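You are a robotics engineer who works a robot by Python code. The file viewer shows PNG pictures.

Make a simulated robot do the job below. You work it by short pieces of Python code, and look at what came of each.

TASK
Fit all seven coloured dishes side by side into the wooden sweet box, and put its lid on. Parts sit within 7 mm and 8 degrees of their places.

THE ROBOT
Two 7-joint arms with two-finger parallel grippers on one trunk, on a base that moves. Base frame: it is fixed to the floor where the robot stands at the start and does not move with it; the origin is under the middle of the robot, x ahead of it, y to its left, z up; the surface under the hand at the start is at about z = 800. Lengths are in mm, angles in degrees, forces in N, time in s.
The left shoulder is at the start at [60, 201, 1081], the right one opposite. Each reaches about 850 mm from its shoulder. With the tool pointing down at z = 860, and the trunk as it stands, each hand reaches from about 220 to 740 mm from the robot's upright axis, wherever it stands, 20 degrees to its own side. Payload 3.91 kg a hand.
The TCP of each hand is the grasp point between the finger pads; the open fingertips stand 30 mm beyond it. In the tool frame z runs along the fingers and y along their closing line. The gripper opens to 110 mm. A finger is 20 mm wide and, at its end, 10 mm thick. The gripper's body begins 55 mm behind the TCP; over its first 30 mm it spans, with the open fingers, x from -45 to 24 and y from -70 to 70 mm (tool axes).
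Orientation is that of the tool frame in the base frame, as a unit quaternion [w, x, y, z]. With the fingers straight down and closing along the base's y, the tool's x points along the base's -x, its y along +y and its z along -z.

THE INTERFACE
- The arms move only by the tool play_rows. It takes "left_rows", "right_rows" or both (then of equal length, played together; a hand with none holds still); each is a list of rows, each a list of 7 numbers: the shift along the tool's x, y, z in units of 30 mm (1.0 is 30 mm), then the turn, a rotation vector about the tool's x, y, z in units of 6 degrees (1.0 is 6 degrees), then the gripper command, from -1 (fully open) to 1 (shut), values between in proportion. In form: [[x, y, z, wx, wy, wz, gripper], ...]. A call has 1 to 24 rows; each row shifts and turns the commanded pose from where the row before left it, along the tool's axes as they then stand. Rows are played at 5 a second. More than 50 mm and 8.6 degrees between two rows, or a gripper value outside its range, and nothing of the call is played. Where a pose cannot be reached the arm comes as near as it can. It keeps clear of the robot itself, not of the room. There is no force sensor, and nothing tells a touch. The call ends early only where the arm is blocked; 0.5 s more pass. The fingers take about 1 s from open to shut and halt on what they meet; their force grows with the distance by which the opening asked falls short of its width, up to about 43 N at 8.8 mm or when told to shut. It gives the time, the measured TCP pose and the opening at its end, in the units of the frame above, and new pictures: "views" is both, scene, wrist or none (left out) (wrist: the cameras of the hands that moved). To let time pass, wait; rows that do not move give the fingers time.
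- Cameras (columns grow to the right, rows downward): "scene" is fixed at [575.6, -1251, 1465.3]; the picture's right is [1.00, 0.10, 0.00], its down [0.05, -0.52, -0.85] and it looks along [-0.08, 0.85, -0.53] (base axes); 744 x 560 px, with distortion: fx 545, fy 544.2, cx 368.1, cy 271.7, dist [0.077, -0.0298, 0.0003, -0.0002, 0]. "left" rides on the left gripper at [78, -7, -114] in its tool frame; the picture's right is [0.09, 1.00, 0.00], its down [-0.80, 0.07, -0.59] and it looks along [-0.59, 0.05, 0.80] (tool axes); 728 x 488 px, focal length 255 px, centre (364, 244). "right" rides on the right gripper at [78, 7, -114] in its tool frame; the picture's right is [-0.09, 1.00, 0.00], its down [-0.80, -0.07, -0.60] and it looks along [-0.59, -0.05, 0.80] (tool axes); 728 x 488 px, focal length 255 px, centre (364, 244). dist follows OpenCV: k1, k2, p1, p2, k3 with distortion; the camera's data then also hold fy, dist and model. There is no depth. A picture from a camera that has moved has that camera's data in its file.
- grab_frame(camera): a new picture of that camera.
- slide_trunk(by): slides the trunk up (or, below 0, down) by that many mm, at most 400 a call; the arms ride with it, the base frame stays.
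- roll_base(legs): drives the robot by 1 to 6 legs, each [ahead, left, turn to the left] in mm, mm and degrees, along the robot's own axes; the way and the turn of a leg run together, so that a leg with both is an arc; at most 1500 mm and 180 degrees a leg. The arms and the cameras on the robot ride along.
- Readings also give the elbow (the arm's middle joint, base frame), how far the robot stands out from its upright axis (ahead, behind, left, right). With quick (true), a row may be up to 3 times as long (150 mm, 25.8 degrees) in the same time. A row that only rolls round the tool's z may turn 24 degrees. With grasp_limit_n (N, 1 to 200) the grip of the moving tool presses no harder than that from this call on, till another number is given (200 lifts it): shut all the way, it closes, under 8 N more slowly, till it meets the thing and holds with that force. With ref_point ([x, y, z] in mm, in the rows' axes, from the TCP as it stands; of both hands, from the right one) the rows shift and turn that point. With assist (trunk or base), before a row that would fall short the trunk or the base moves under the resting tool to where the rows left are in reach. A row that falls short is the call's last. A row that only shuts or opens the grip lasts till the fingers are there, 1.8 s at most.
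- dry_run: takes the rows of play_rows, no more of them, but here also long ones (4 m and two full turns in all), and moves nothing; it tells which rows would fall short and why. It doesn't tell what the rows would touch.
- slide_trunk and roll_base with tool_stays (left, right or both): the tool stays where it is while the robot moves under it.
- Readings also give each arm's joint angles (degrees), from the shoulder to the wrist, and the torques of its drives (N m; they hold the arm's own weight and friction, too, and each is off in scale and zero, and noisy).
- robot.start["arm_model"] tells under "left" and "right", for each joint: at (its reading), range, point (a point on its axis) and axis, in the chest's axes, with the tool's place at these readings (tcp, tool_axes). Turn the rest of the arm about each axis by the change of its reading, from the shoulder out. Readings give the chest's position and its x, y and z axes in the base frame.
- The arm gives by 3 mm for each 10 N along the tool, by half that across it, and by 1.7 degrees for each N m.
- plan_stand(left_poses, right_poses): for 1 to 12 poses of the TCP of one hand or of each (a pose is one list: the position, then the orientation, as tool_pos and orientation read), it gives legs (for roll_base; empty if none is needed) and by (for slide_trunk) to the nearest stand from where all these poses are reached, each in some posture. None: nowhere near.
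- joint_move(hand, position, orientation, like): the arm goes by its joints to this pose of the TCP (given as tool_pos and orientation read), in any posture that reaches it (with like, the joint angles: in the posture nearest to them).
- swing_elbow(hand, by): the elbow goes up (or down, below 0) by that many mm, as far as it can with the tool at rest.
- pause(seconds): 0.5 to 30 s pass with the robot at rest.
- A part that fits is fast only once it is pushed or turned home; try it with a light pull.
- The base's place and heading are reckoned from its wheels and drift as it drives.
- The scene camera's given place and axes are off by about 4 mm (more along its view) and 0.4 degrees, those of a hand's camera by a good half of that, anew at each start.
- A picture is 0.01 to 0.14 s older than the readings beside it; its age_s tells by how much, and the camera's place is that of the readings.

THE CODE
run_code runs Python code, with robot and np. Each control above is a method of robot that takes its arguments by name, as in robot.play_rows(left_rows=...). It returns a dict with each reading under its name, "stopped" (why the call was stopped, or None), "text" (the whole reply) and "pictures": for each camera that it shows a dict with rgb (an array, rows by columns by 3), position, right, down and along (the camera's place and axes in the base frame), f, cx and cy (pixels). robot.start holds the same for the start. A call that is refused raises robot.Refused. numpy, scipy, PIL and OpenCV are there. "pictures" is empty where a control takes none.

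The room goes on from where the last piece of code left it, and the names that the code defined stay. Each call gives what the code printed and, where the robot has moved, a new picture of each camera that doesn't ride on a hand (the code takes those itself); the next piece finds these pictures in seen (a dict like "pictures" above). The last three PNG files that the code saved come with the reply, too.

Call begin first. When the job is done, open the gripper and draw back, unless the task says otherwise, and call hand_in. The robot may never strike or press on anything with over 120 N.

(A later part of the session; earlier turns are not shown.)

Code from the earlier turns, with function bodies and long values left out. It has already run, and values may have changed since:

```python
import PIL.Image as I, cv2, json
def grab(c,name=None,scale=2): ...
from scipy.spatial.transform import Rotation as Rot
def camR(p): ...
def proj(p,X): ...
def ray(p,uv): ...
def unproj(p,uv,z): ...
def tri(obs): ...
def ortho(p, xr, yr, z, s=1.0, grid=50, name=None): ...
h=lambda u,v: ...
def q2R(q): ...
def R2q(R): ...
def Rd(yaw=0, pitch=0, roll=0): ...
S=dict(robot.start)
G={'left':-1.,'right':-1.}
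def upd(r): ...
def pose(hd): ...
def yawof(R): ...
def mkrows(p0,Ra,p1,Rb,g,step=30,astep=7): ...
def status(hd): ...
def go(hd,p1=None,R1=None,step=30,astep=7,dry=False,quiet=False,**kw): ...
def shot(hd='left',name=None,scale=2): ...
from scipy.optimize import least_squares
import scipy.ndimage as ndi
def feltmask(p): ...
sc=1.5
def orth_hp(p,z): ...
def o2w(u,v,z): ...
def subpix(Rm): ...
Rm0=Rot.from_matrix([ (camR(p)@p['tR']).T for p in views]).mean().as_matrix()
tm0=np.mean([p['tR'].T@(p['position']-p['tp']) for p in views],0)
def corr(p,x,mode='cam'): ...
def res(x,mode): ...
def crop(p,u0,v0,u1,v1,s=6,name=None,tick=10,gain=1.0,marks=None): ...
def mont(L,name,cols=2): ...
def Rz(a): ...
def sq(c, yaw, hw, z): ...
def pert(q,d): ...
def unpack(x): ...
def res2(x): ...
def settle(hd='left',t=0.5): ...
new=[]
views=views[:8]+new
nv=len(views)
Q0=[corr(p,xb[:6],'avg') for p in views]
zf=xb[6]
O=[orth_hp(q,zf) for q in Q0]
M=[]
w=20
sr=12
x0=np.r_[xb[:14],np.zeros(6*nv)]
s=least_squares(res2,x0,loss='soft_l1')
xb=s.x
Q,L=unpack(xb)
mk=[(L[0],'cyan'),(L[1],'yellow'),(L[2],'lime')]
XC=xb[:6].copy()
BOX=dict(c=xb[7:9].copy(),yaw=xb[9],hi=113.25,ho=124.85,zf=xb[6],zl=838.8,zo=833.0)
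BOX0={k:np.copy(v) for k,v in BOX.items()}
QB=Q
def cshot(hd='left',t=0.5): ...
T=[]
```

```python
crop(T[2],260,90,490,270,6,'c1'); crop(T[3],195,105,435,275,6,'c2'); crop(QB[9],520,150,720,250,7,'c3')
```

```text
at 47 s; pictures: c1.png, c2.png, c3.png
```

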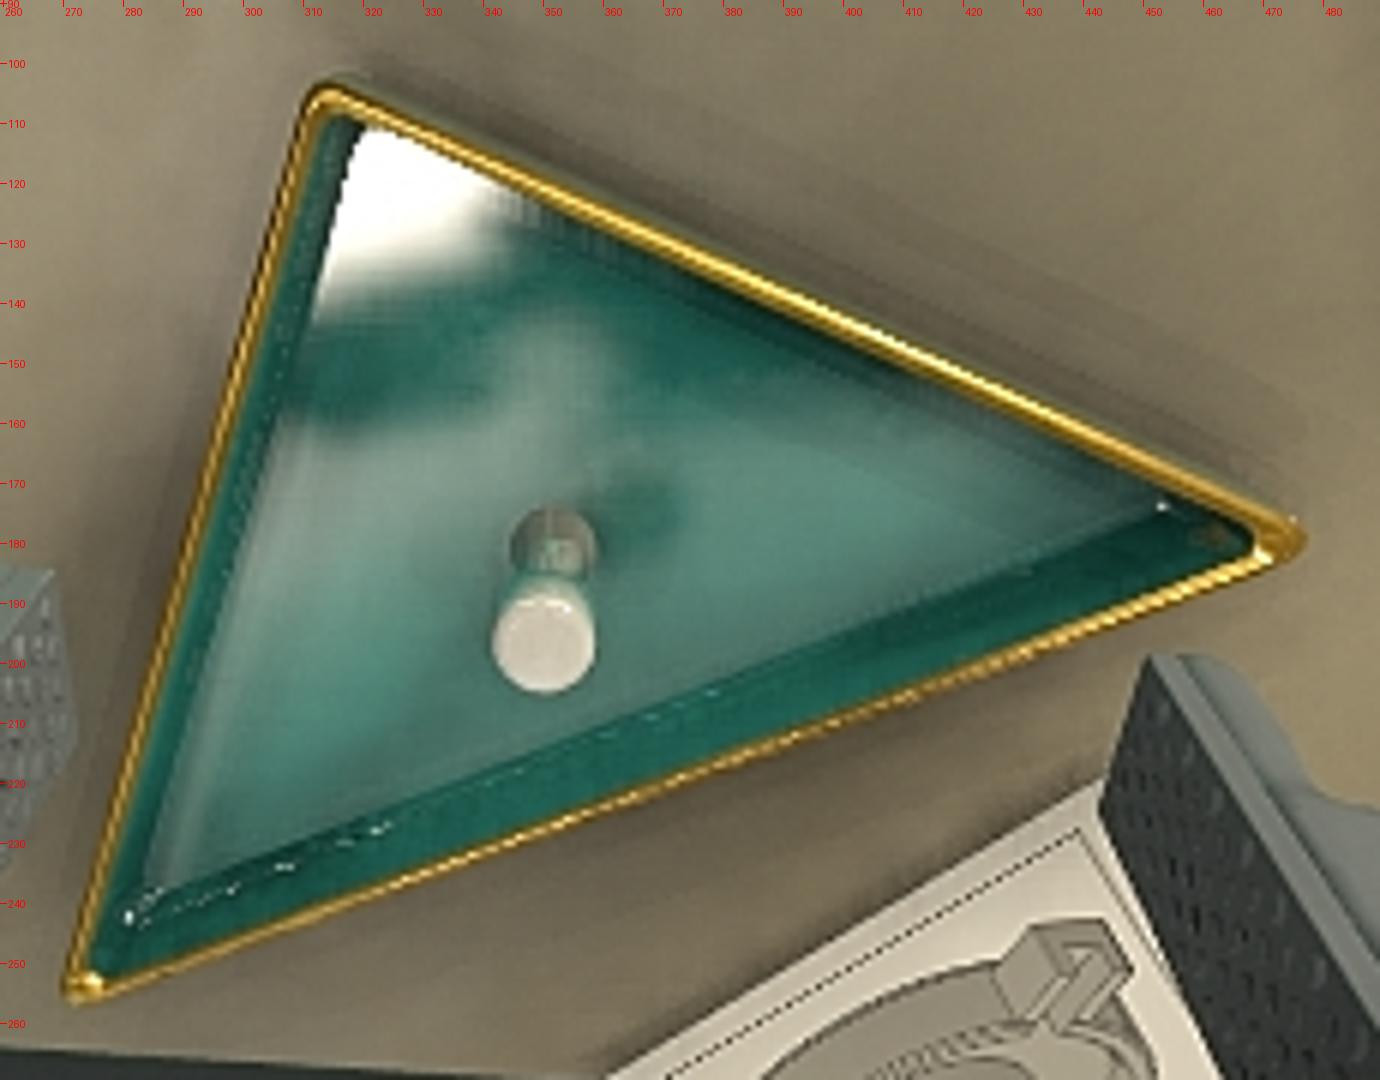

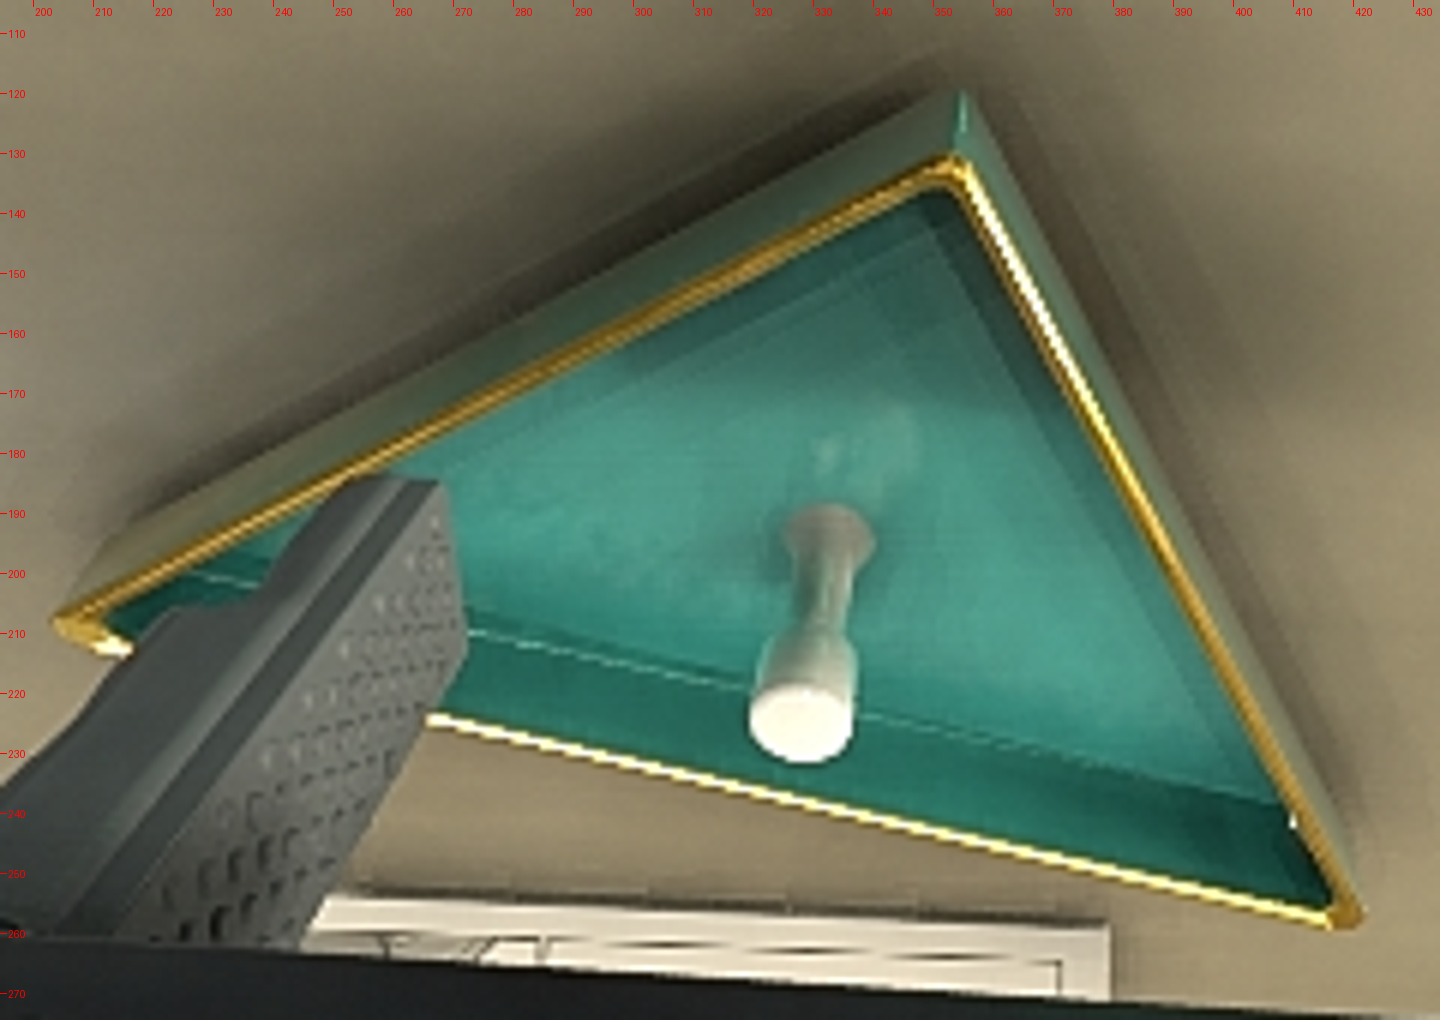

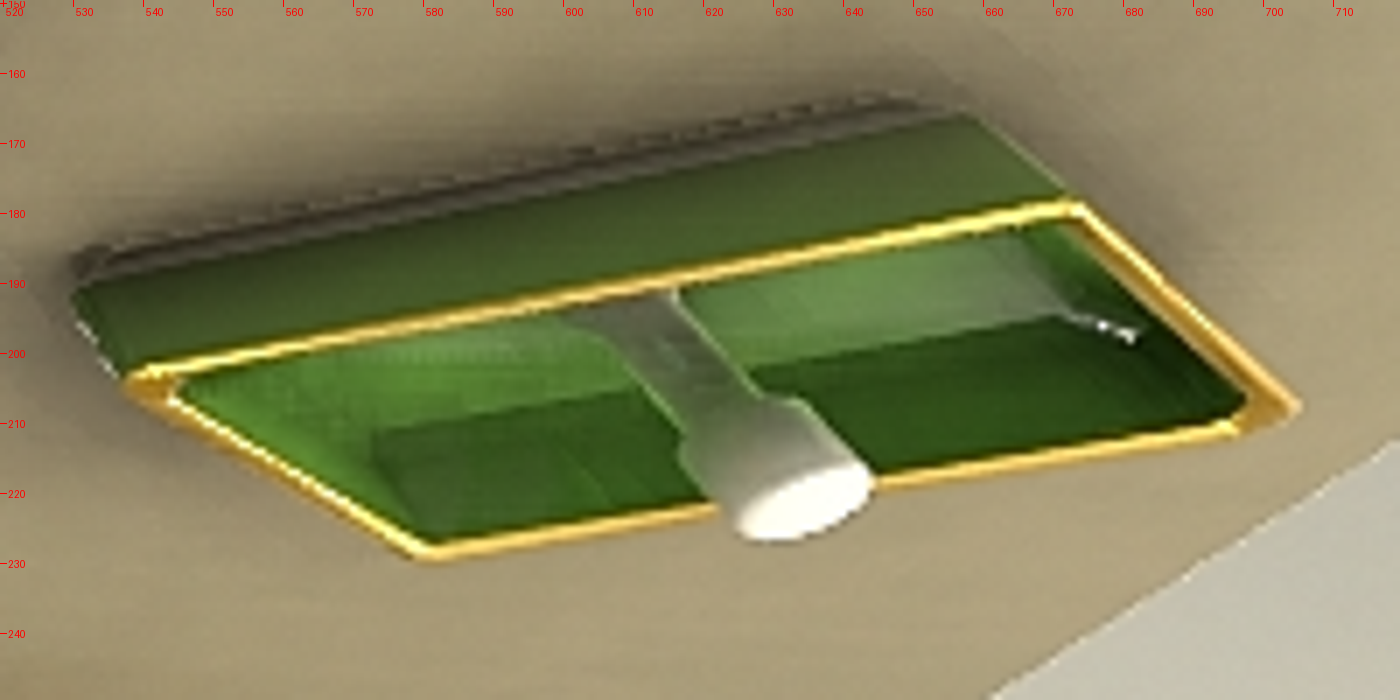

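```python
def gold(p):
    if '_g' not in p:
        f=p['rgb'].astype(np.float32); p['_g']=cv2.GaussianBlur(f[...,0]*1.5-f[...,2],(0,0),0.6)
    return p['_g']
def ridge(p,poly,rad=4,n=None,thr=25,w=2.6,skip=()):
    # poly: 3D vertices; returns [(edge, uv)]
    out=[];g=gold(p);N=len(poly)
    for e in range(N):
        if e in skip: continue
        a,b=poly[e],poly[(e+1)%N];Ln=np.linalg.norm(b-a)
        k=n or int(Ln/3); t=np.linspace(9/Ln,1-9/Ln,k)
        X=a+(b-a)*t[:,None]; uv=proj(p,X); d=proj(p,X+(b-a)/Ln)-uv; d/=np.linalg.norm(d,axis=1)[:,None]+1e-9
        nr=np.c_[-d[:,1],d[:,0]]
        ss=np.arange(-rad-5,rad+5.01,.25)
        for i in range(k):
            if not(6<uv[i,0]<722 and 4<uv[i,1]<258+(uv[i,0]-200)*.06): continue
            ww=max(2.0,w*p['f']/np.dot(X[i]-p['position'],p['along']))
            pr_=0
            for tt in(-1,0,1):
                P=uv[i]+ss[:,None]*nr[i]+tt*d[i]; pr_=pr_+ndi.map_coordinates(g,[P[:,1],P[:,0]],order=1,mode='nearest')/3
            sm=ndi.gaussian_filter1d(pr_,ww*4*.25); sh=int(min(19,round(ww*4*.95)))
            sc_=np.minimum(sm-np.roll(sm,sh),sm-np.roll(sm,-sh)); sc_[np.abs(ss)>rad]=-1e3
            j=np.argmax(sc_)
            if sc_[j]<thr: continue
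            # half-height edges on either side
            lo=pr_[j-sh:j+1]; hi=pr_[j:j+sh+1]
            fl=np.clip((lo-lo.min())/(sm[j]-lo.min()+1e-6),0,1); fh=np.clip((hi-hi.min())/(sm[j]-hi.min()+1e-6),0,1)
            off=ss[j]+(fh[:np.argmin(hi)+1].sum()-fl[np.argmin(lo):].sum())*.25/2
            out.append((e,uv[i]+off*nr[i]))
    return out
def edge_res(p,poly,obs):
    if not obs: return np.zeros(0)
    N=len(poly);E=np.array([o[0] for o in obs]);U=np.array([o[1] for o in obs])
    uv=proj(p,poly);a=uv[E];b=uv[(E+1)%N];d=b-a;d/=np.linalg.norm(d,axis=1)[:,None]
    return (U-a)[:,0]*-d[:,1]+(U-a)[:,1]*d[:,0]
def fit_free(V,poly0,rads=(6,3,2),freez=True):
    x=np.r_[poly0[:,:2].ravel(),poly0[0,2]]; mk=lambda x:np.c_[x[:-1].reshape(-1,2),np.full(len(poly0),x[-1] if freez else poly0[0,2])]
    nv_=len(V);d=np.zeros(3*nv_);n=len(x)
    pv=lambda p,dd:{**p,'position':p['position']+dd}
    for rad in rads:
        obs=[ridge(pv(p,d[3*i:3*i+3]),mk(x),rad) for i,p in enumerate(V)]
        f=lambda y:np.concatenate([edge_res(pv(p,y[n+3*i:n+3*i+3]),mk(y[:n]),o)/0.5 for i,(p,o) in enumerate(zip(V,obs))]+[y[n:]/0.25])
        s=least_squares(f,np.r_[x,d],loss='soft_l1');x=s.x[:n];d=s.x[n:]
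    P=mk(x);print('n',[len(o) for o in obs],'mad px',np.round(np.median(np.abs(s.fun))*.5,2),'max dcam',np.abs(d).max().round(2))
    e=np.roll(P,-1,0)-P
    print(P.round(1).tolist(),'len',np.linalg.norm(e,axis=1).round(1),'dir',np.degrees(np.arctan2(e[:,1],e[:,0])).round(1),'mean',P.mean(0).round(1))
    return P
for p in T+QB: gold(p)
P0=unproj(T[2],[(313,105),(271,255),(475,179)],825)
PA=fit_free(T+[QB[12]],P0)
Pg=fit_free([QB[i] for i in(0,1,7,8,9,10,11)],unproj(QB[9],[(538,203),(580,228),(704,208),(673,179)],825))
print('post teal',tri([(T[2],(350,196.5)),(T[3],(328,224.7)),(T[0],(226,149)),(T[1],(333.5,190.5))]))
mont([crop(T[2],260,90,490,270,3,marks=[(PA,'red')]),crop(T[3],195,105,435,275,3,marks=[(PA,'red')]),crop(QB[9],520,150,720,250,3,marks=[(Pg,'red')]),crop(QB[11],490,120,670,220,4,marks=[(Pg,'red')])],'m')
```

```text
n [170, 161, 171, 136, 99] mad px 0.07 max dcam 0.82
[[344.9, -5.8, 825.6], [424.4, -134.6, 825.6], [473.0, 74.0, 825.6]] len [151.3 214.2 151. ] dir [ -58.3   76.9 -148.1] mean [414.1 -22.1 825.6]
n [117, 117, 117, 117, 110, 118, 115] mad px 0.05 max dcam 0.15
[[378.2, 544.2, 825.4], [407.9, 610.7, 825.4], [369.9, 709.3, 825.4], [340.3, 642.1, 825.4]] len [ 72.8 105.7  73.4 105. ] dir [  65.9  111.1 -113.8  -68.8] mean [374.1 626.6 825.4]
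post teal (array([414.29410154, -22.17050387, 844.56153332]), [array([ 0.9, -0.5]), array([-0.1,  0.3]), array([0. , 0.2]), array([-0.8, -0.7])])
at 47 s; pictures: m.png
```

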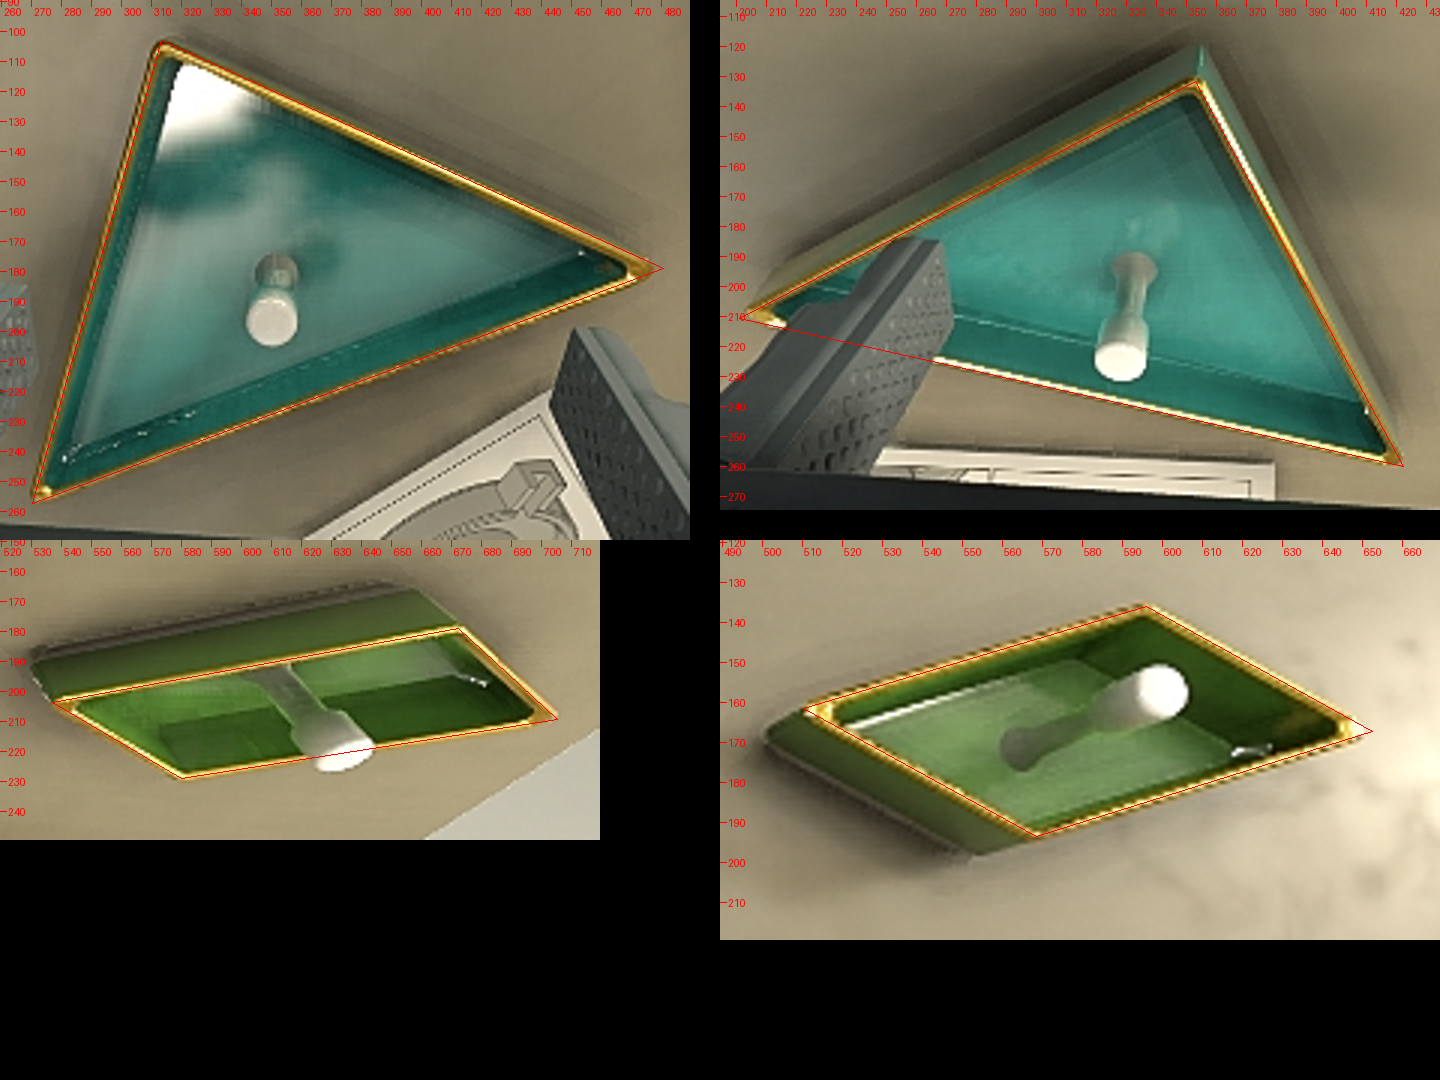

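```python
# felt reference in box frame
FS=1.5;FH=112;FN=int(2*FH*FS)
gx=(np.arange(FN)+.5)/FS-FH
GX,GY=np.meshgrid(gx,gx,indexing='ij')
def b2w(B,X):
    X=np.atleast_2d(np.array(X,float)); return X@Rz(B['yaw']).T+[B['c'][0],B['c'][1],0]
def w2b(B,X):
    X=np.atleast_2d(np.array(X,float)); return (X-[B['c'][0],B['c'][1],0])@Rz(B['yaw'])
def felt_img(p,B):
    uv=proj(p,b2w(B,np.c_[GX.ravel(),GY.ravel(),np.full(GX.size,BOX0['zf'])])).reshape(FN,FN,2).astype(np.float32)
    g=p['rgb'].astype(np.float32)[...,:2].mean(2)
    m=cv2.remap(feltmask(p).astype(np.float32),uv[...,0],uv[...,1],cv2.INTER_LINEAR)>.95
    o=np.log(cv2.remap(g,uv[...,0],uv[...,1],cv2.INTER_CUBIC).clip(5,None)); mf=m.astype(np.float32)
    nb=lambda s:cv2.GaussianBlur(o*mf,(0,0),s)/(cv2.GaussianBlur(mf,(0,0),s)+1e-4)
    return (nb(1.0)-nb(4))*mf,m
acc=0;wt=0
for q in QB:
    o,m=felt_img(q,BOX0); m=ndi.binary_erosion(m,iterations=5); k=1/(q['position'][2]-811)**2; acc=acc+o*m*k; wt=wt+m*k
FREF=(acc/(wt+1e-12)).astype(np.float32); FM=wt>0
I.fromarray((128+FREF*1500).clip(0,255).astype(np.uint8)).resize((FN*2,FN*2)).save('ref.png')
def felt_obs(p,B,w=14,sr=9,st=16):
    o,m=felt_img(p,B); out=[]
    op=np.pad(o,sr)
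    for i in range(w+4,FN-w-4,st):
      for j in range(w+4,FN-w-4,st):
        if m[i-w:i+w+1,j-w:j+w+1].all() and FM[i-w:i+w+1,j-w:j+w+1].all():
            mx,x,y=subpix(cv2.matchTemplate(op[i-w:i+w+2*sr+1,j-w:j+w+2*sr+1],FREF[i-w:i+w+1,j-w:j+w+1],cv2.TM_CCOEFF_NORMED))
            if mx>.6: out.append(([gx[i],gx[j],BOX0['zf']],proj(p,b2w(B,[gx[i]+(y-sr)/FS,gx[j]+(x-sr)/FS,BOX0['zf']]))[0]))
    return out
def cam_by_felt(p,B,sr=9):
    ob=felt_obs(p,B,sr=sr)
    X=b2w(B,[o[0] for o in ob]);U=np.array([o[1] for o in ob])
    s=least_squares(lambda d:np.r_[(proj(pert(p,d),X)-U).ravel()/.15,d[:2]/5,d[2]/1,d[3:5]/.15,d[5]/1],np.zeros(6),loss='soft_l1')
    return pert(p,s.x),s.x,len(ob)
Rc_=Rm0@Rot.from_rotvec(np.radians(XC[3:6])).as_matrix(); tc_=tm0+XC[:3]  # calibrated cam in tool
def tool_of(q):
    R=camR(q).T@Rc_.T; return q['position']-R@tc_,R
def row(hd,d=(0,0,0),rot=(0,0,0),n=1,hold=1):
    p,R=pose(hd); rr=[float(a) for a in np.r_[R.T@np.array(d,float)/30/n,R.T@np.array(rot,float)/6/n,G[hd]]]
    r=upd(robot.play_rows(**{hd+'_rows':[rr]*n+[[0,0,0,0,0,0,G[hd]]]*hold}))
    if r['stopped']: print(r['text']); raise RuntimeError('stopped')
go('left',[400,0,980],Rd(0)); go('left',[450,370,960],Rd(0)); go('left',[470,370,900],Rd(0))
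def rep(tag):
    p=cshot(t=.5); q,d,n=cam_by_felt(p,BOX); t,R=tool_of(q)
    print(tag,'vis',t.round(2),'yaw %.2f'%yawof(R),R[:2,2].round(4),'| read',p['tp'],'%.2f'%yawof(p['tR']),n,d.round(2))
rep('0');rep('0')
for d,ro in [((0,0,0),0),((1,0,0),0),((1,0,0),0),((-1,0,0),0),((0,1,0),0),((0,1,0),0),((0,-1,0),0),((0,0,-10),0),((0,0,-10),0),((0,0,0),.5),((0,0,0),-.5)]:
    row('left',d,(0,0,ro)); rep(str(d)+str(ro))
```

```text
left t 48.4 [400.7  -0.7 976.8] yaw 0.0 z-axis [-0.004 -0.002 -1.   ] open 109.9 J [-35.6, 37.9, -3.0, 102.5, -18.8, 52.3, 46.3] elbow [226.7, 181.9, 1373.5]
left t 52.2 [449.3 373.5 962.2] yaw 0.0 z-axis [-0.002 -0.002 -1.   ] open 109.9 J [9.9, 25.8, -11.7, 96.5, -17.3, 52.3, -10.3] elbow [206.7, 327.7, 1358.1]
left t 53.2 [470.4 367.7 898.8] yaw -0.0 z-axis [ 0.004 -0.002 -1.   ] open 109.9 J [11.7, 35.4, -11.6, 94.5, -16.9, 44.2, -9.3] elbow [252.0, 334.5, 1326.6]
0 vis [471.03 367.82 899.22] yaw -0.01 [ 0.0082 -0.0024] | read [471.7 367.2 899.4] -0.00 199 [-0.65  0.32 -0.25  0.01 -0.05 -0.  ]
0 vis [471.01 367.82 899.27] yaw -0.01 [ 0.0079 -0.0025] | read [471.7 367.2 899.4] -0.00 201 [-0.6   0.33 -0.17  0.01 -0.03 -0.  ]
(0, 0, 0)0 vis [470.98 367.83 899.24] yaw -0.01 [ 0.0081 -0.0025] | read [471.7 367.3 899.4] -0.00 203 [-0.64  0.3  -0.23  0.01 -0.04 -0.  ]
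(1, 0, 0)0 vis [472.   367.25 899.83] yaw -0.01 [ 0.0081 -0.0025] | read [472.2 367.2 900.9] -0.00 202 [-0.21  0.11 -0.07 -0.   -0.08 -0.  ]
(1, 0, 0)0 vis [472.33 367.55 900.28] yaw -0.01 [ 0.0081 -0.0023] | read [472.5 367.5 901.3] -0.00 201 [-0.23  0.04 -0.03  0.01 -0.08  0.  ]
(-1, 0, 0)0 vis [472.36 367.53 900.26] yaw -0.01 [ 0.008  -0.0022] | read [472.5 367.5 901.3] -0.00 201 [-0.2   0.01 -0.04  0.01 -0.08  0.  ]
(0, 1, 0)0 vis [472.35 367.54 900.28] yaw -0.00 [ 0.0081 -0.0022] | read [472.5 367.5 901.3] -0.00 202 [-0.22  0.02 -0.03  0.01 -0.08  0.  ]
(0, 1, 0)0 vis [472.04 369.12 900.58] yaw 0.00 [ 0.0082 -0.0022] | read [471.9 368.8 900.1] -0.00 203 [-0.08 -0.27 -0.14  0.04 -0.03 -0.03]
(0, -1, 0)0 vis [472.03 368.23 900.78] yaw -0.01 [ 0.0081 -0.0024] | read [472.8 367.5 900.4] -0.00 203 [-0.24  0.72  0.48 -0.01 -0.08 -0.04]
(0, 0, -10)0 vis [472.02 368.23 890.36] yaw -0.01 [ 0.0077 -0.0024] | read [472.8 368.5 891.3] -0.00 199 [-0.55 -0.36 -0.36 -0.04 -0.04 -0.03]
(0, 0, -10)0 vis [472.3  367.77 880.15] yaw -0.01 [ 0.0081 -0.0026] | read [473.1 367.7 879.7] -0.00 190 [-0.82 -0.45 -0.16 -0.   -0.08  0.02]
(0, 0, 0)0.5 vis [472.25 367.94 880.42] yaw 0.50 [ 0.0071 -0.0032] | read [473.1 367.8 880. ] 0.57 187 [-0.23  0.63  0.44 -0.01 -0.02 -0.07]
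(0, 0, 0)-0.5 vis [472.13 368.05 879.58] yaw -0.02 [ 0.0062 -0.0034] | read [472.9 368.  879.2] -0.00 189 [-0.6   0.43  0.42 -0.08 -0.09 -0.06]
at 66 s; pictures: scene, ref.png
```

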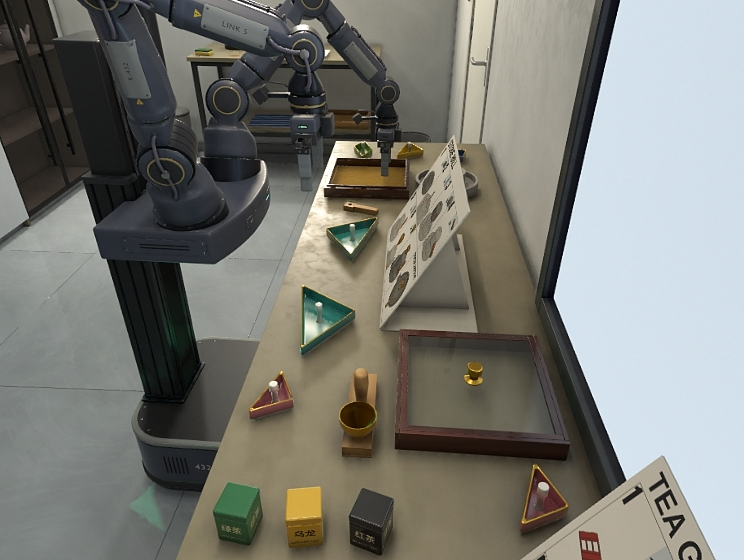

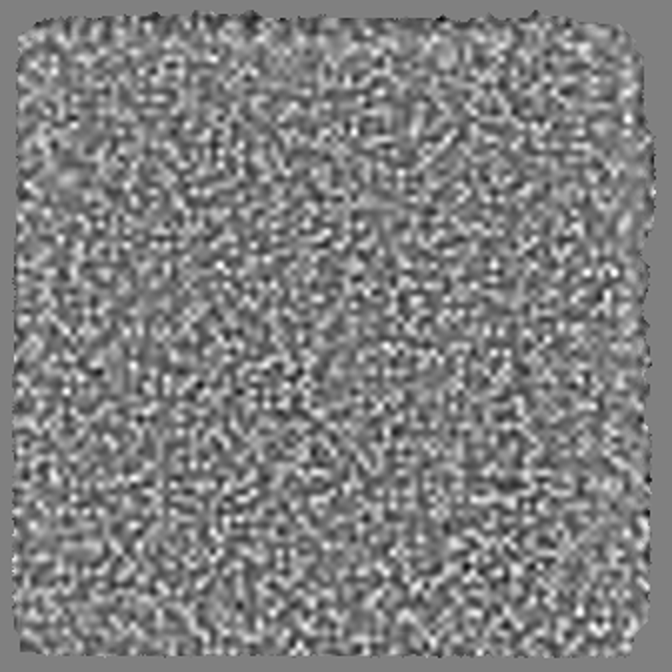

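```python
def gval(op): return 1-2*op/110
def grip(hd,op,n=2,**kw):
    G[hd]=gval(op) if op>0 else 1.0
    r=upd(robot.play_rows(**{hd+'_rows':[[0,0,0,0,0,0,G[hd]]]*n},**kw)); print('opening',S[hd+'_opening'])
def fingers(q,op=None):
    op=op or S['left_opening']; t,R=tool_of(q)
    return [(np.array([[10,s*op/2,30],[-10,s*op/2,30],[-10,s*op/2,10],[10,s*op/2,10]])@R.T+t,'red') for s in(1,-1)]
q=cshot(); A=crop(q,230,160,510,280,5,marks=fingers(q))
go('left',[430,370,950],Rd(0),quiet=True)
G['left']=gval(40)
go('left',[414,-22,950],Rd(-13.3),quiet=True)
go('left',[414,-22,890],Rd(-13.3))
q=cshot(); status('left')
B=crop(q,230,160,510,280,5,marks=fingers(q)+[(PA,'cyan')])
mont([A,B],'m',1); crop(q,0,0,728,330,2,'c1',tick=50,marks=[(PA,'red')])
```

```text
left t 72.9 [414.8 -21.5 890.5] yaw -13.3 z-axis [ 0.002 -0.    -1.   ] open 39.6 J [-33.0, 51.1, -2.6, 100.4, -23.1, 41.2, 36.9] elbow [281.9, 139.0, 1330.2]
left t 73.4 [414.9 -21.5 890.4] yaw -13.3 z-axis [ 0.002 -0.002 -1.   ] open 39.6 J [-33.0, 51.1, -2.6, 100.4, -23.1, 41.2, 36.9] elbow [281.9, 139.0, 1330.2]
at 73 s; pictures: scene, m.png, c1.png
```

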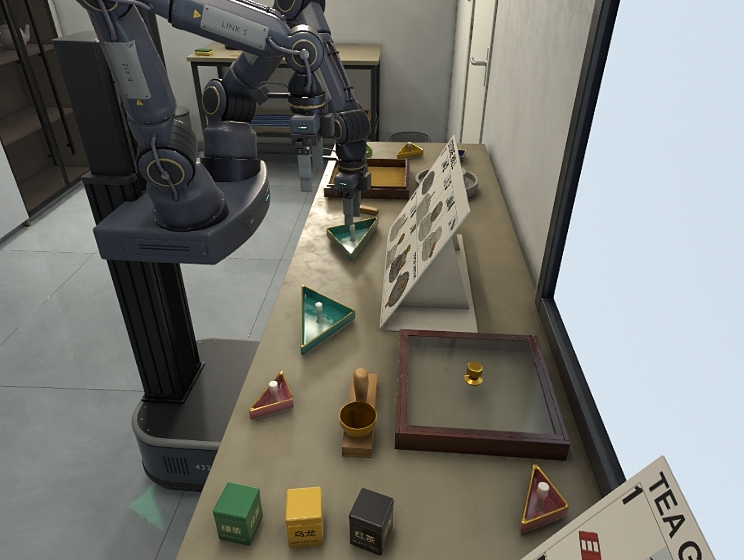

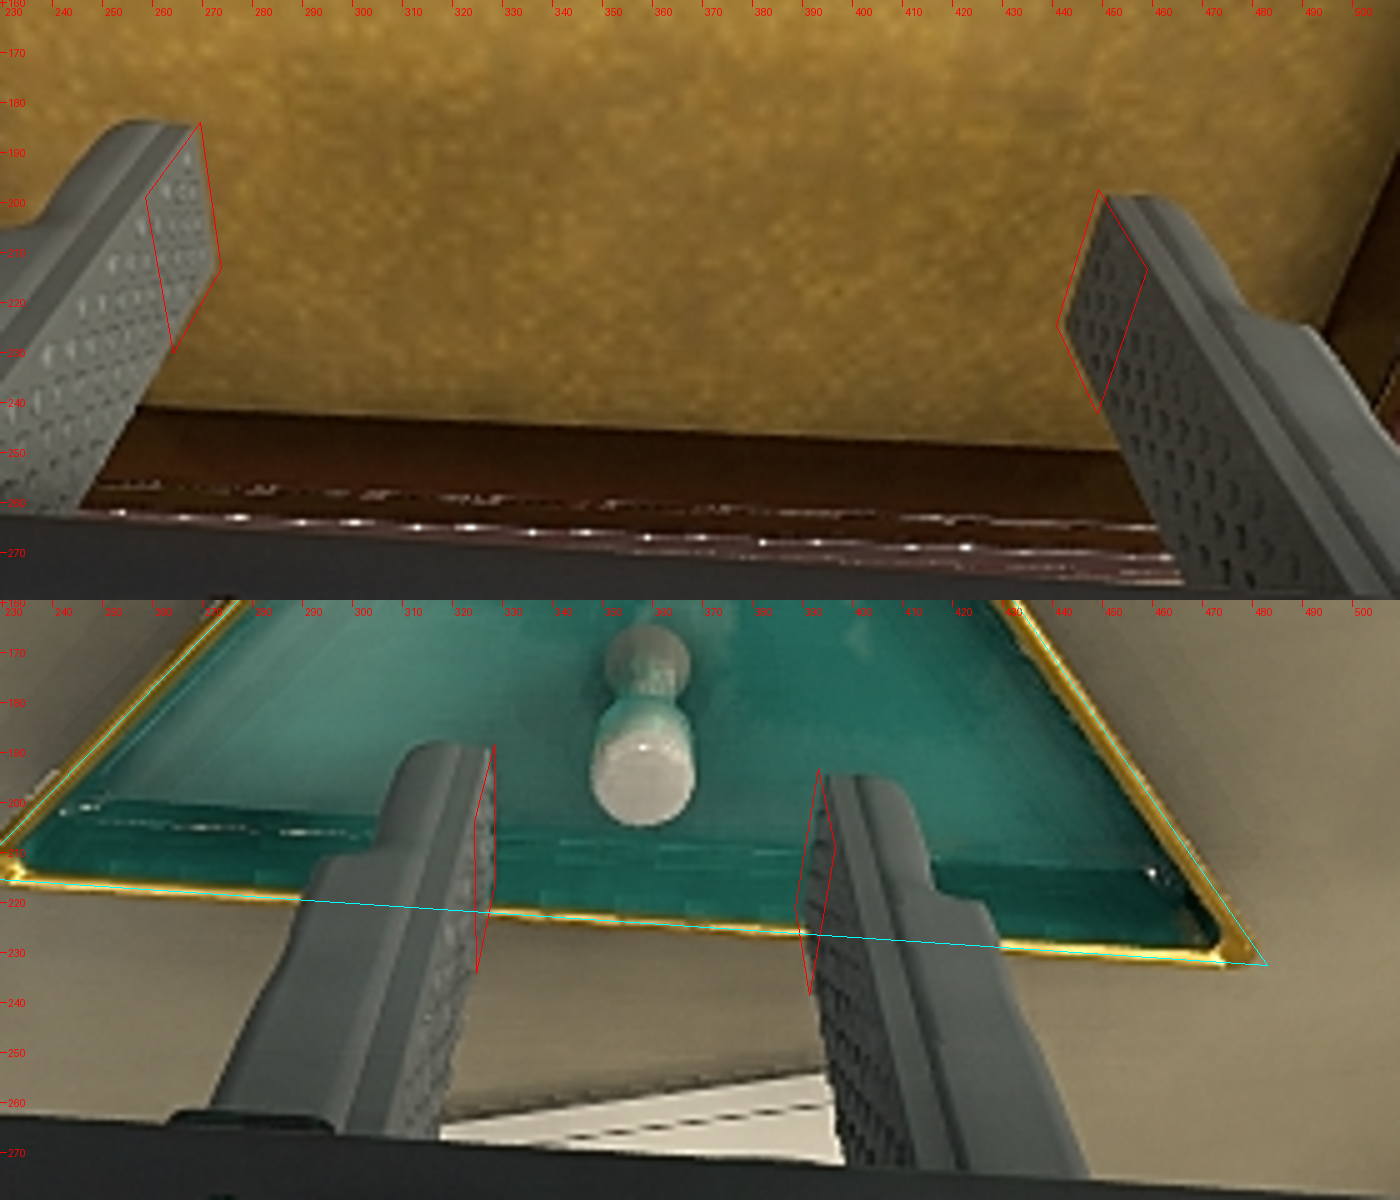

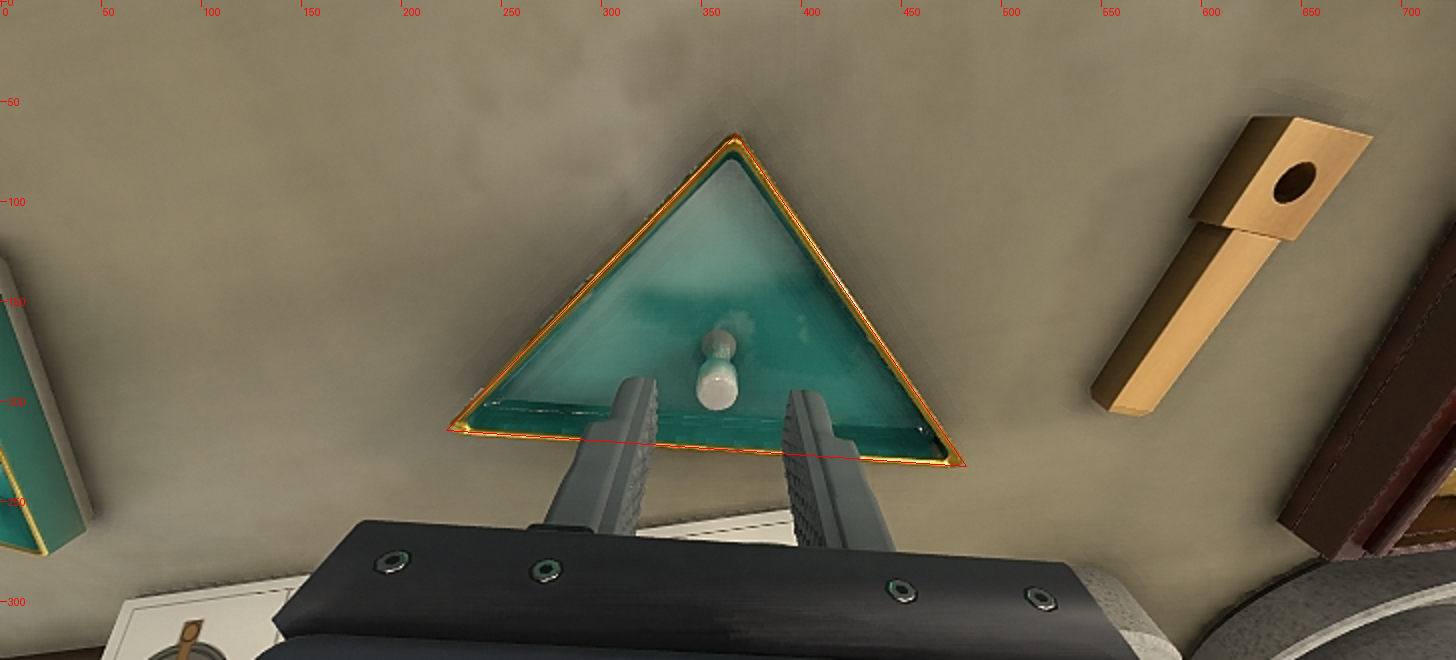

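```python
LL=226.5;U=LL/4
CELL={'A':[(0,0),(4,0),(2,2)],'B':[(0,0),(2,2),(0,4)],'Y':[(4,4),(2,4),(4,2)],'P1':[(4,0),(4,2),(3,1)],'S':[(2,2),(3,1),(4,2),(3,3)],'P2':[(2,2),(3,3),(1,3)],'G':[(0,4),(1,3),(3,3),(2,4)]}
CELL={k:np.array([[-(b-2)*U,(a-2)*U] for a,b in v]) for k,v in CELL.items()}
def inset(P,g):
    e=np.roll(P,-1,0)-P;e/=np.linalg.norm(e,axis=1)[:,None];n=np.c_[-e[:,1],e[:,0]];d=(n*P).sum(1)+g
    return np.array([np.linalg.solve([n[i-1],n[i]],[d[i-1],d[i]]) for i in range(len(P))])
SH={};TG={}
for k,v in CELL.items():
    P=inset(v,2.6);TG[k]=P.mean(0);SH[k]=np.c_[P-P.mean(0),np.zeros(len(P))];print(k,TG[k].round(1),np.linalg.norm(P-np.roll(P,1,0),axis=1).round(1))
ZR=825.5; ZT=803.5
def dpoly(k,x):  # x: cx,cy,z,yaw[,tx,ty]
    R=Rz(x[3])
    if len(x)>4: R=Rot.from_rotvec(np.radians([x[4],x[5],0])).as_matrix()@R
    return SH[k]@R.T+np.array(x[:3])
def fit_dish(V,k,x0,rads=(6,3,2),sz=0.5,st=None,quiet=False,skip=()):
    if isinstance(V,dict): V=[V]
    x=np.array(x0,float); z0=x[2]
    if st and len(x)==4: x=np.r_[x,0,0]
    for rad in rads:
        obs=[ridge(p,dpoly(k,x),rad,skip=skip) for p in V]
        f=lambda y:np.concatenate([edge_res(p,dpoly(k,y),o)/0.3 for p,o in zip(V,obs)]+[[(y[2]-z0)/sz*5],y[4:]/(st or 1)*5])
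        s=least_squares(f,x,loss='cauchy');x=s.x
    if not quiet: print(k,'fit',x.round(2),'n/edge',[np.bincount([o[0] for o in ob],minlength=len(SH[k])).tolist() for ob in obs],'mad',np.round(np.median(np.abs(s.fun))*.3,2))
    return x
xa=fit_dish(q,'A',[414.1,-22.1,ZR,-13.2]); fit_dish(q,'A',xa,sz=10)
def center(k,x,z,yaw=None,tol=.7,it=4,**kw):
    for i in range(it):
        q=cshot(); x=fit_dish(q,k,[x[0],x[1],ZR,x[3]],**kw); t,R=tool_of(q)
        e=np.array([x[0],x[1],z])-t
        tilt=np.degrees(np.cross(R[:,2],[0,0,-1]))
        print(' tool',t.round(1),'err',e.round(1),'tilt',tilt.round(2))
        if np.abs(e).max()<tol or i==it-1: break
        row('left',e,tilt if np.abs(tilt).max()>.2 else (0,0,0),n=int(np.linalg.norm(e)/8)+1)
    return q,x
q,xa=center('A',xa,861.5)
crop(q,200,40,520,280,4,'c1',marks=fingers(q)+[(dpoly('A',xa),'red')])
```

```text
A [75.  0.] [151.3 213.9 151.3]
B [  0. -75.] [213.9 151.3 151.3]
Y [-75.9  75.9] [104.4 104.4 147.6]
P1 [56.6 93.9] [ 71.2 100.7  71.2]
S [-0.  56.6] [74.9 74.9 74.9 74.9]
P2 [-37.2   0. ] [ 71.2  71.2 100.7]
G [-84.9 -28.3] [105.9  72.7 105.9  72.7]
A fit [414.38 -22.39 824.84 -13.13] n/edge [[49, 50, 49]] mad 0.11
A fit [414.38 -22.39 824.83 -13.13] n/edge [[49, 50, 49]] mad 0.11
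A fit [414.35 -22.41 824.83 -13.13] n/edge [[49, 50, 49]] mad 0.11
 tool [414.5 -21.2 889.8] err [ -0.1  -1.2 -28.3] tilt [0.23 0.03 0.  ]
A fit [414.64 -22.55 823.99 -13.18] n/edge [[50, 50, 49]] mad 0.11
 tool [416.4 -23.9 860.6] err [-1.7  1.4  0.9] tilt [0.2  0.07 0.  ]
A fit [414.68 -22.97 824.62 -13.19] n/edge [[49, 50, 49]] mad 0.12
 tool [415.  -22.2 862.6] err [-0.3 -0.8 -1.1] tilt [0.22 0.   0.  ]
code14:35: RuntimeWarning: invalid value encountered in divide
  uv=proj(p,poly);a=uv[E];b=uv[(E+1)%N];d=b-a;d/=np.linalg.norm(d,axis=1)[:,None]
A fit [414.54 -22.13 824.29 -13.27] n/edge [[49, 50, 49]] mad 0.1
 tool [414.6 -22.3 861. ] err [-0.1  0.2  0.5] tilt [-0.29 -0.07 -0.  ]
at 78 s; pictures: scene, c1.png
```

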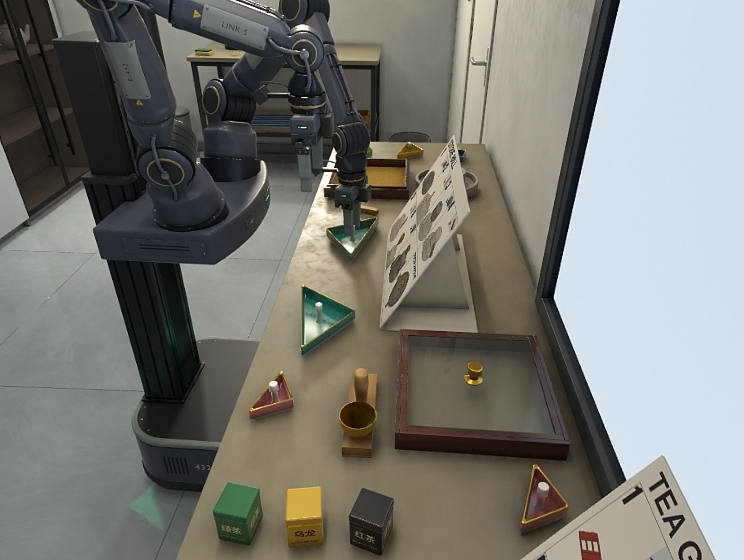

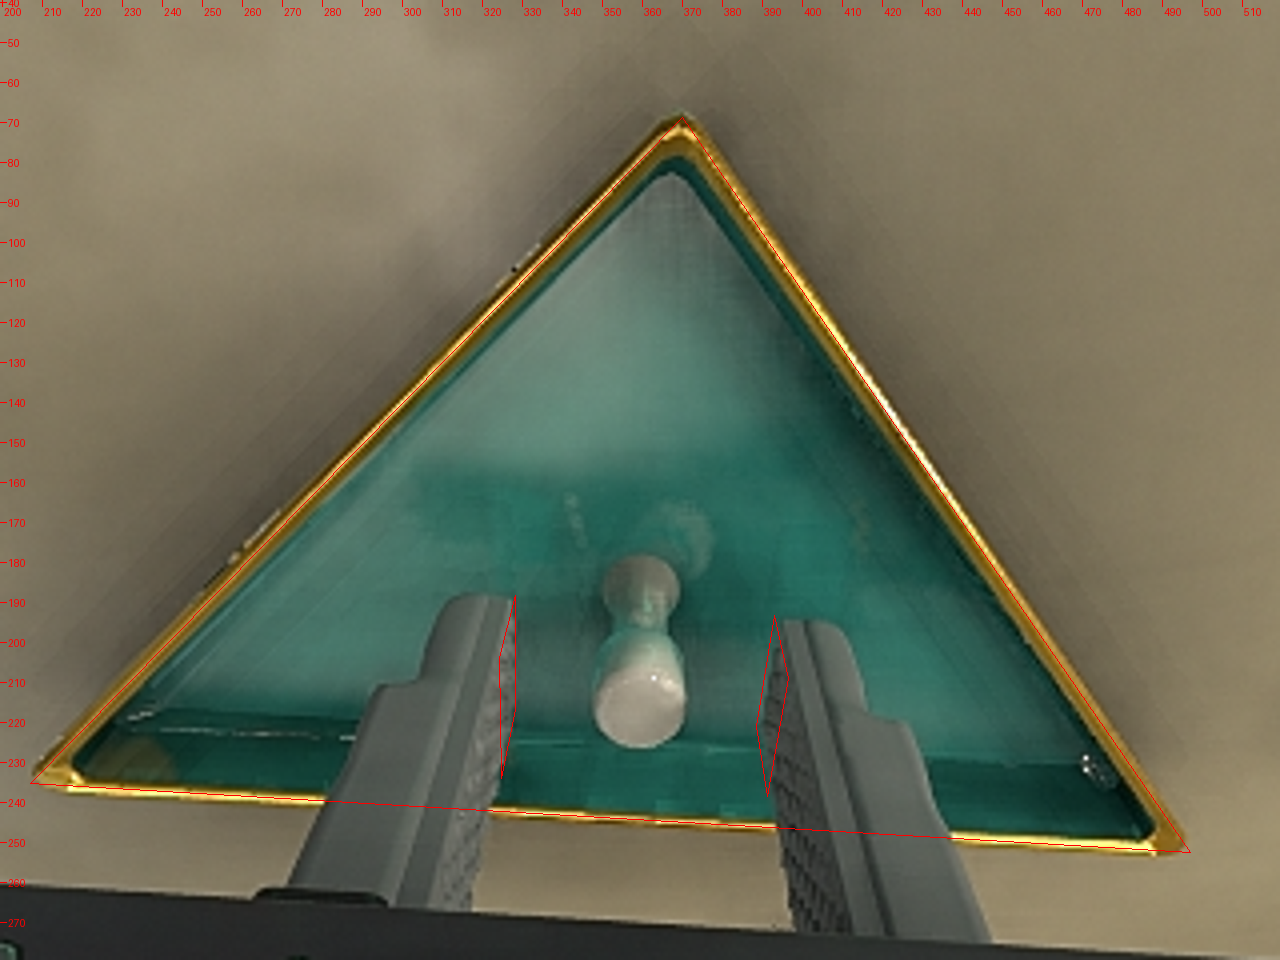

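```python
def inhand(q,k,x):
    t,R=tool_of(q); Rw=Rz(x[3])
    if len(x)>4: Rw=Rot.from_rotvec(np.radians([x[4],x[5],0])).as_matrix()@Rw
    return R.T@(np.array(x[:3])-t),R.T@Rw
def held_x(q,H):
    t,R=tool_of(q); Rw=R@H[1]; c=t+R@H[0]
    tl=np.cross([0,0,1],Rw[:,2]); Ry=Rot.from_rotvec(tl).as_matrix().T@Rw
    return np.r_[c,np.degrees(np.arctan2(Ry[1,0],Ry[0,0])),np.degrees(tl[:2])]
grip('left',0,3,grasp_limit_n=35)
q=cshot(); xa=fit_dish(q,'A',xa); H=inhand(q,'A',xa); print(H[0].round(2),S['left_opening'])
A=crop(q,200,40,520,280,3,marks=[(dpoly('A',xa),'red')])
row('left',(0,0,20),n=3); row('left',(0,0,45),n=3)
q=cshot(); x=held_x(q,H); print(x.round(2)); x2=fit_dish(q,'A',x,st=1.0); status('left')
B=crop(q,200,40,520,280,3,marks=[(dpoly('A',x),'red')]); mont([A,B],'m')
```

```text
opening 13.1
A fit [414.33 -21.77 824.36 -13.19] n/edge [[53, 49, 49]] mad 0.1
[ 0.58  0.28 36.94] 13.1
[413.25 -20.22 890.35 -13.18   0.08   0.09]
A fit [413.31 -20.09 890.34 -13.22  -0.06   0.1 ] n/edge [[48, 50, 49]] mad 0.1
left t 83.4 [413.6 -21.  927.3] yaw -13.3 z-axis [-0.001  0.006 -1.   ] open 13.1 J [-34.5, 46.8, -2.0, 99.5, -21.6, 47.2, 36.2] elbow [261.4, 151.7, 1346.6]
at 83 s; pictures: scene, m.png
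```

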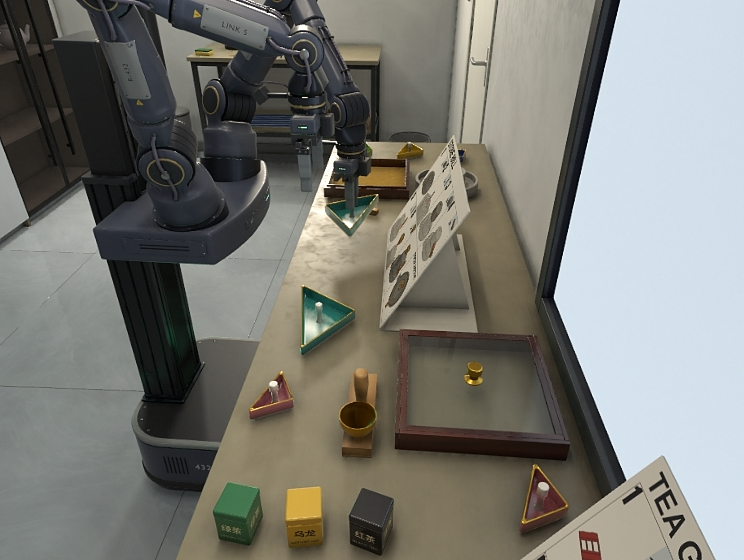

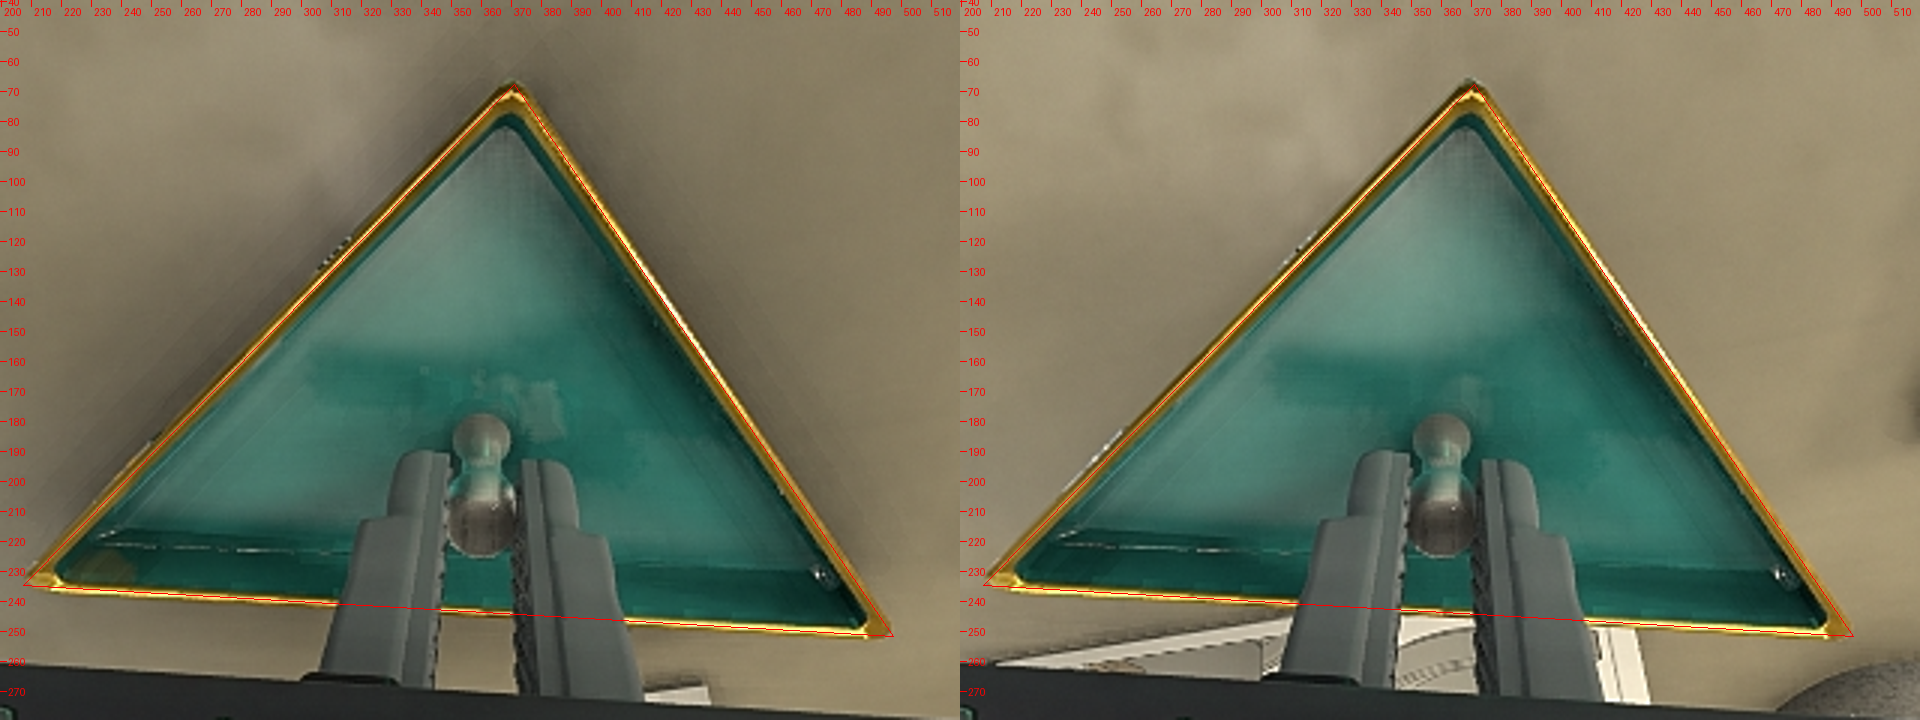

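```python
ZB=ZR+BOX0['zf']-ZT   # rim z when standing in the box
def meas(k,st=0.3,refit=True,show=None):
    global H
    p=cshot(); q,d,n=cam_by_felt(p,BOX)
    xp=held_x(q,H)
    x=fit_dish(q,k,xp[:4],rads=(3,2),sz=0.3,quiet=True) if refit else xp
    c=w2b(BOX,x[:3])[0]
    print('%s nfelt %d dcam %s | dish-target %s  above floor %.1f  yaw %.2f tilt %s | slip %s'%(k,n,d.round(1),(c[:2]-TG[k]).round(2),x[2]-ZB,(x[3]-BOX['yaw']+180)%360-180,xp[4:].round(2),(x[:4]-xp[:4]).round(2)))
    return q,np.r_[x[:4],xp[4:]]
def boxmarks(B=None):
    B=B or BOX
    return [(sq(B['c'],B['yaw'],B['hi'],B['zl']),'yellow'),(sq(B['c'],B['yaw'],B['ho'],B['zo']),'cyan')]
def servo(k,off,hgt,it=4,tol=.5,dyaw=0,zt=1.0,**kw):
    for i in range(it+1):
        q,x=meas(k,**kw)
        tgt=b2w(BOX,[*(TG[k]+off),ZB+hgt])[0]; e=tgt-x[:3]; ey=(BOX['yaw']+dyaw-x[3]+180)%360-180
        if (np.abs(e[:2]).max()<tol and abs(e[2])<zt and abs(ey)<.25) or i==it: break
        tl=-x[4:] if np.abs(x[4:]).max()>.4 else np.zeros(2)
        row('left',e,(tl[0],tl[1],ey),n=int(max(np.linalg.norm(e)/5,abs(ey)/3))+1)
    return q,x
go('left',[430,200,935],Rd(-5),step=20,quiet=True)
t=b2w(BOX,[*(TG['A']+[-6,0]),915])[0]
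go('left',t,Rd(1.6),step=20)
q,x=servo('A',[-6,0],33)
crop(q,100,0,630,300,3,'c1',tick=50,marks=boxmarks()+[(dpoly('A',x[:4]),'red')])
```

```text
left t 88.9 [490.1 369.1 918.2] yaw 1.4 z-axis [ 0.004  0.004 -1.   ] open 13.1 J [11.4, 35.5, -9.9, 89.8, -17.7, 49.3, -6.9] elbow [254.1, 330.6, 1322.3]
A nfelt 87 dcam [ 0.2  0.4  0.1  0.  -0.  -0. ] | dish-target [-3.64 -1.31]  above floor 47.5  yaw -0.08 tilt [-0.01 -0.24] | slip [ 0.03  0.04  0.06 -0.02]
A nfelt 76 dcam [-0.  -0.5  0.2  0.1 -0.  -0. ] | dish-target [-8.51 -0.09]  above floor 33.6  yaw -0.06 tilt [ 0.   -0.25] | slip [ 0.03  0.04  0.05 -0.01]
A nfelt 85 dcam [ 0.6 -0.5  0.   0.1  0.1 -0. ] | dish-target [-6.59  1.24]  above floor 33.2  yaw -0.07 tilt [-0.02 -0.23] | slip [ 0.07  0.02  0.04 -0.02]
A nfelt 82 dcam [-0.4 -0.4 -0.7  0.1 -0.  -0. ] | dish-target [-5.67 -0.42]  above floor 32.3  yaw -0.08 tilt [ 0.02 -0.29] | slip [ 0.05  0.04  0.07 -0.02]
at 93 s; pictures: scene, c1.png
```

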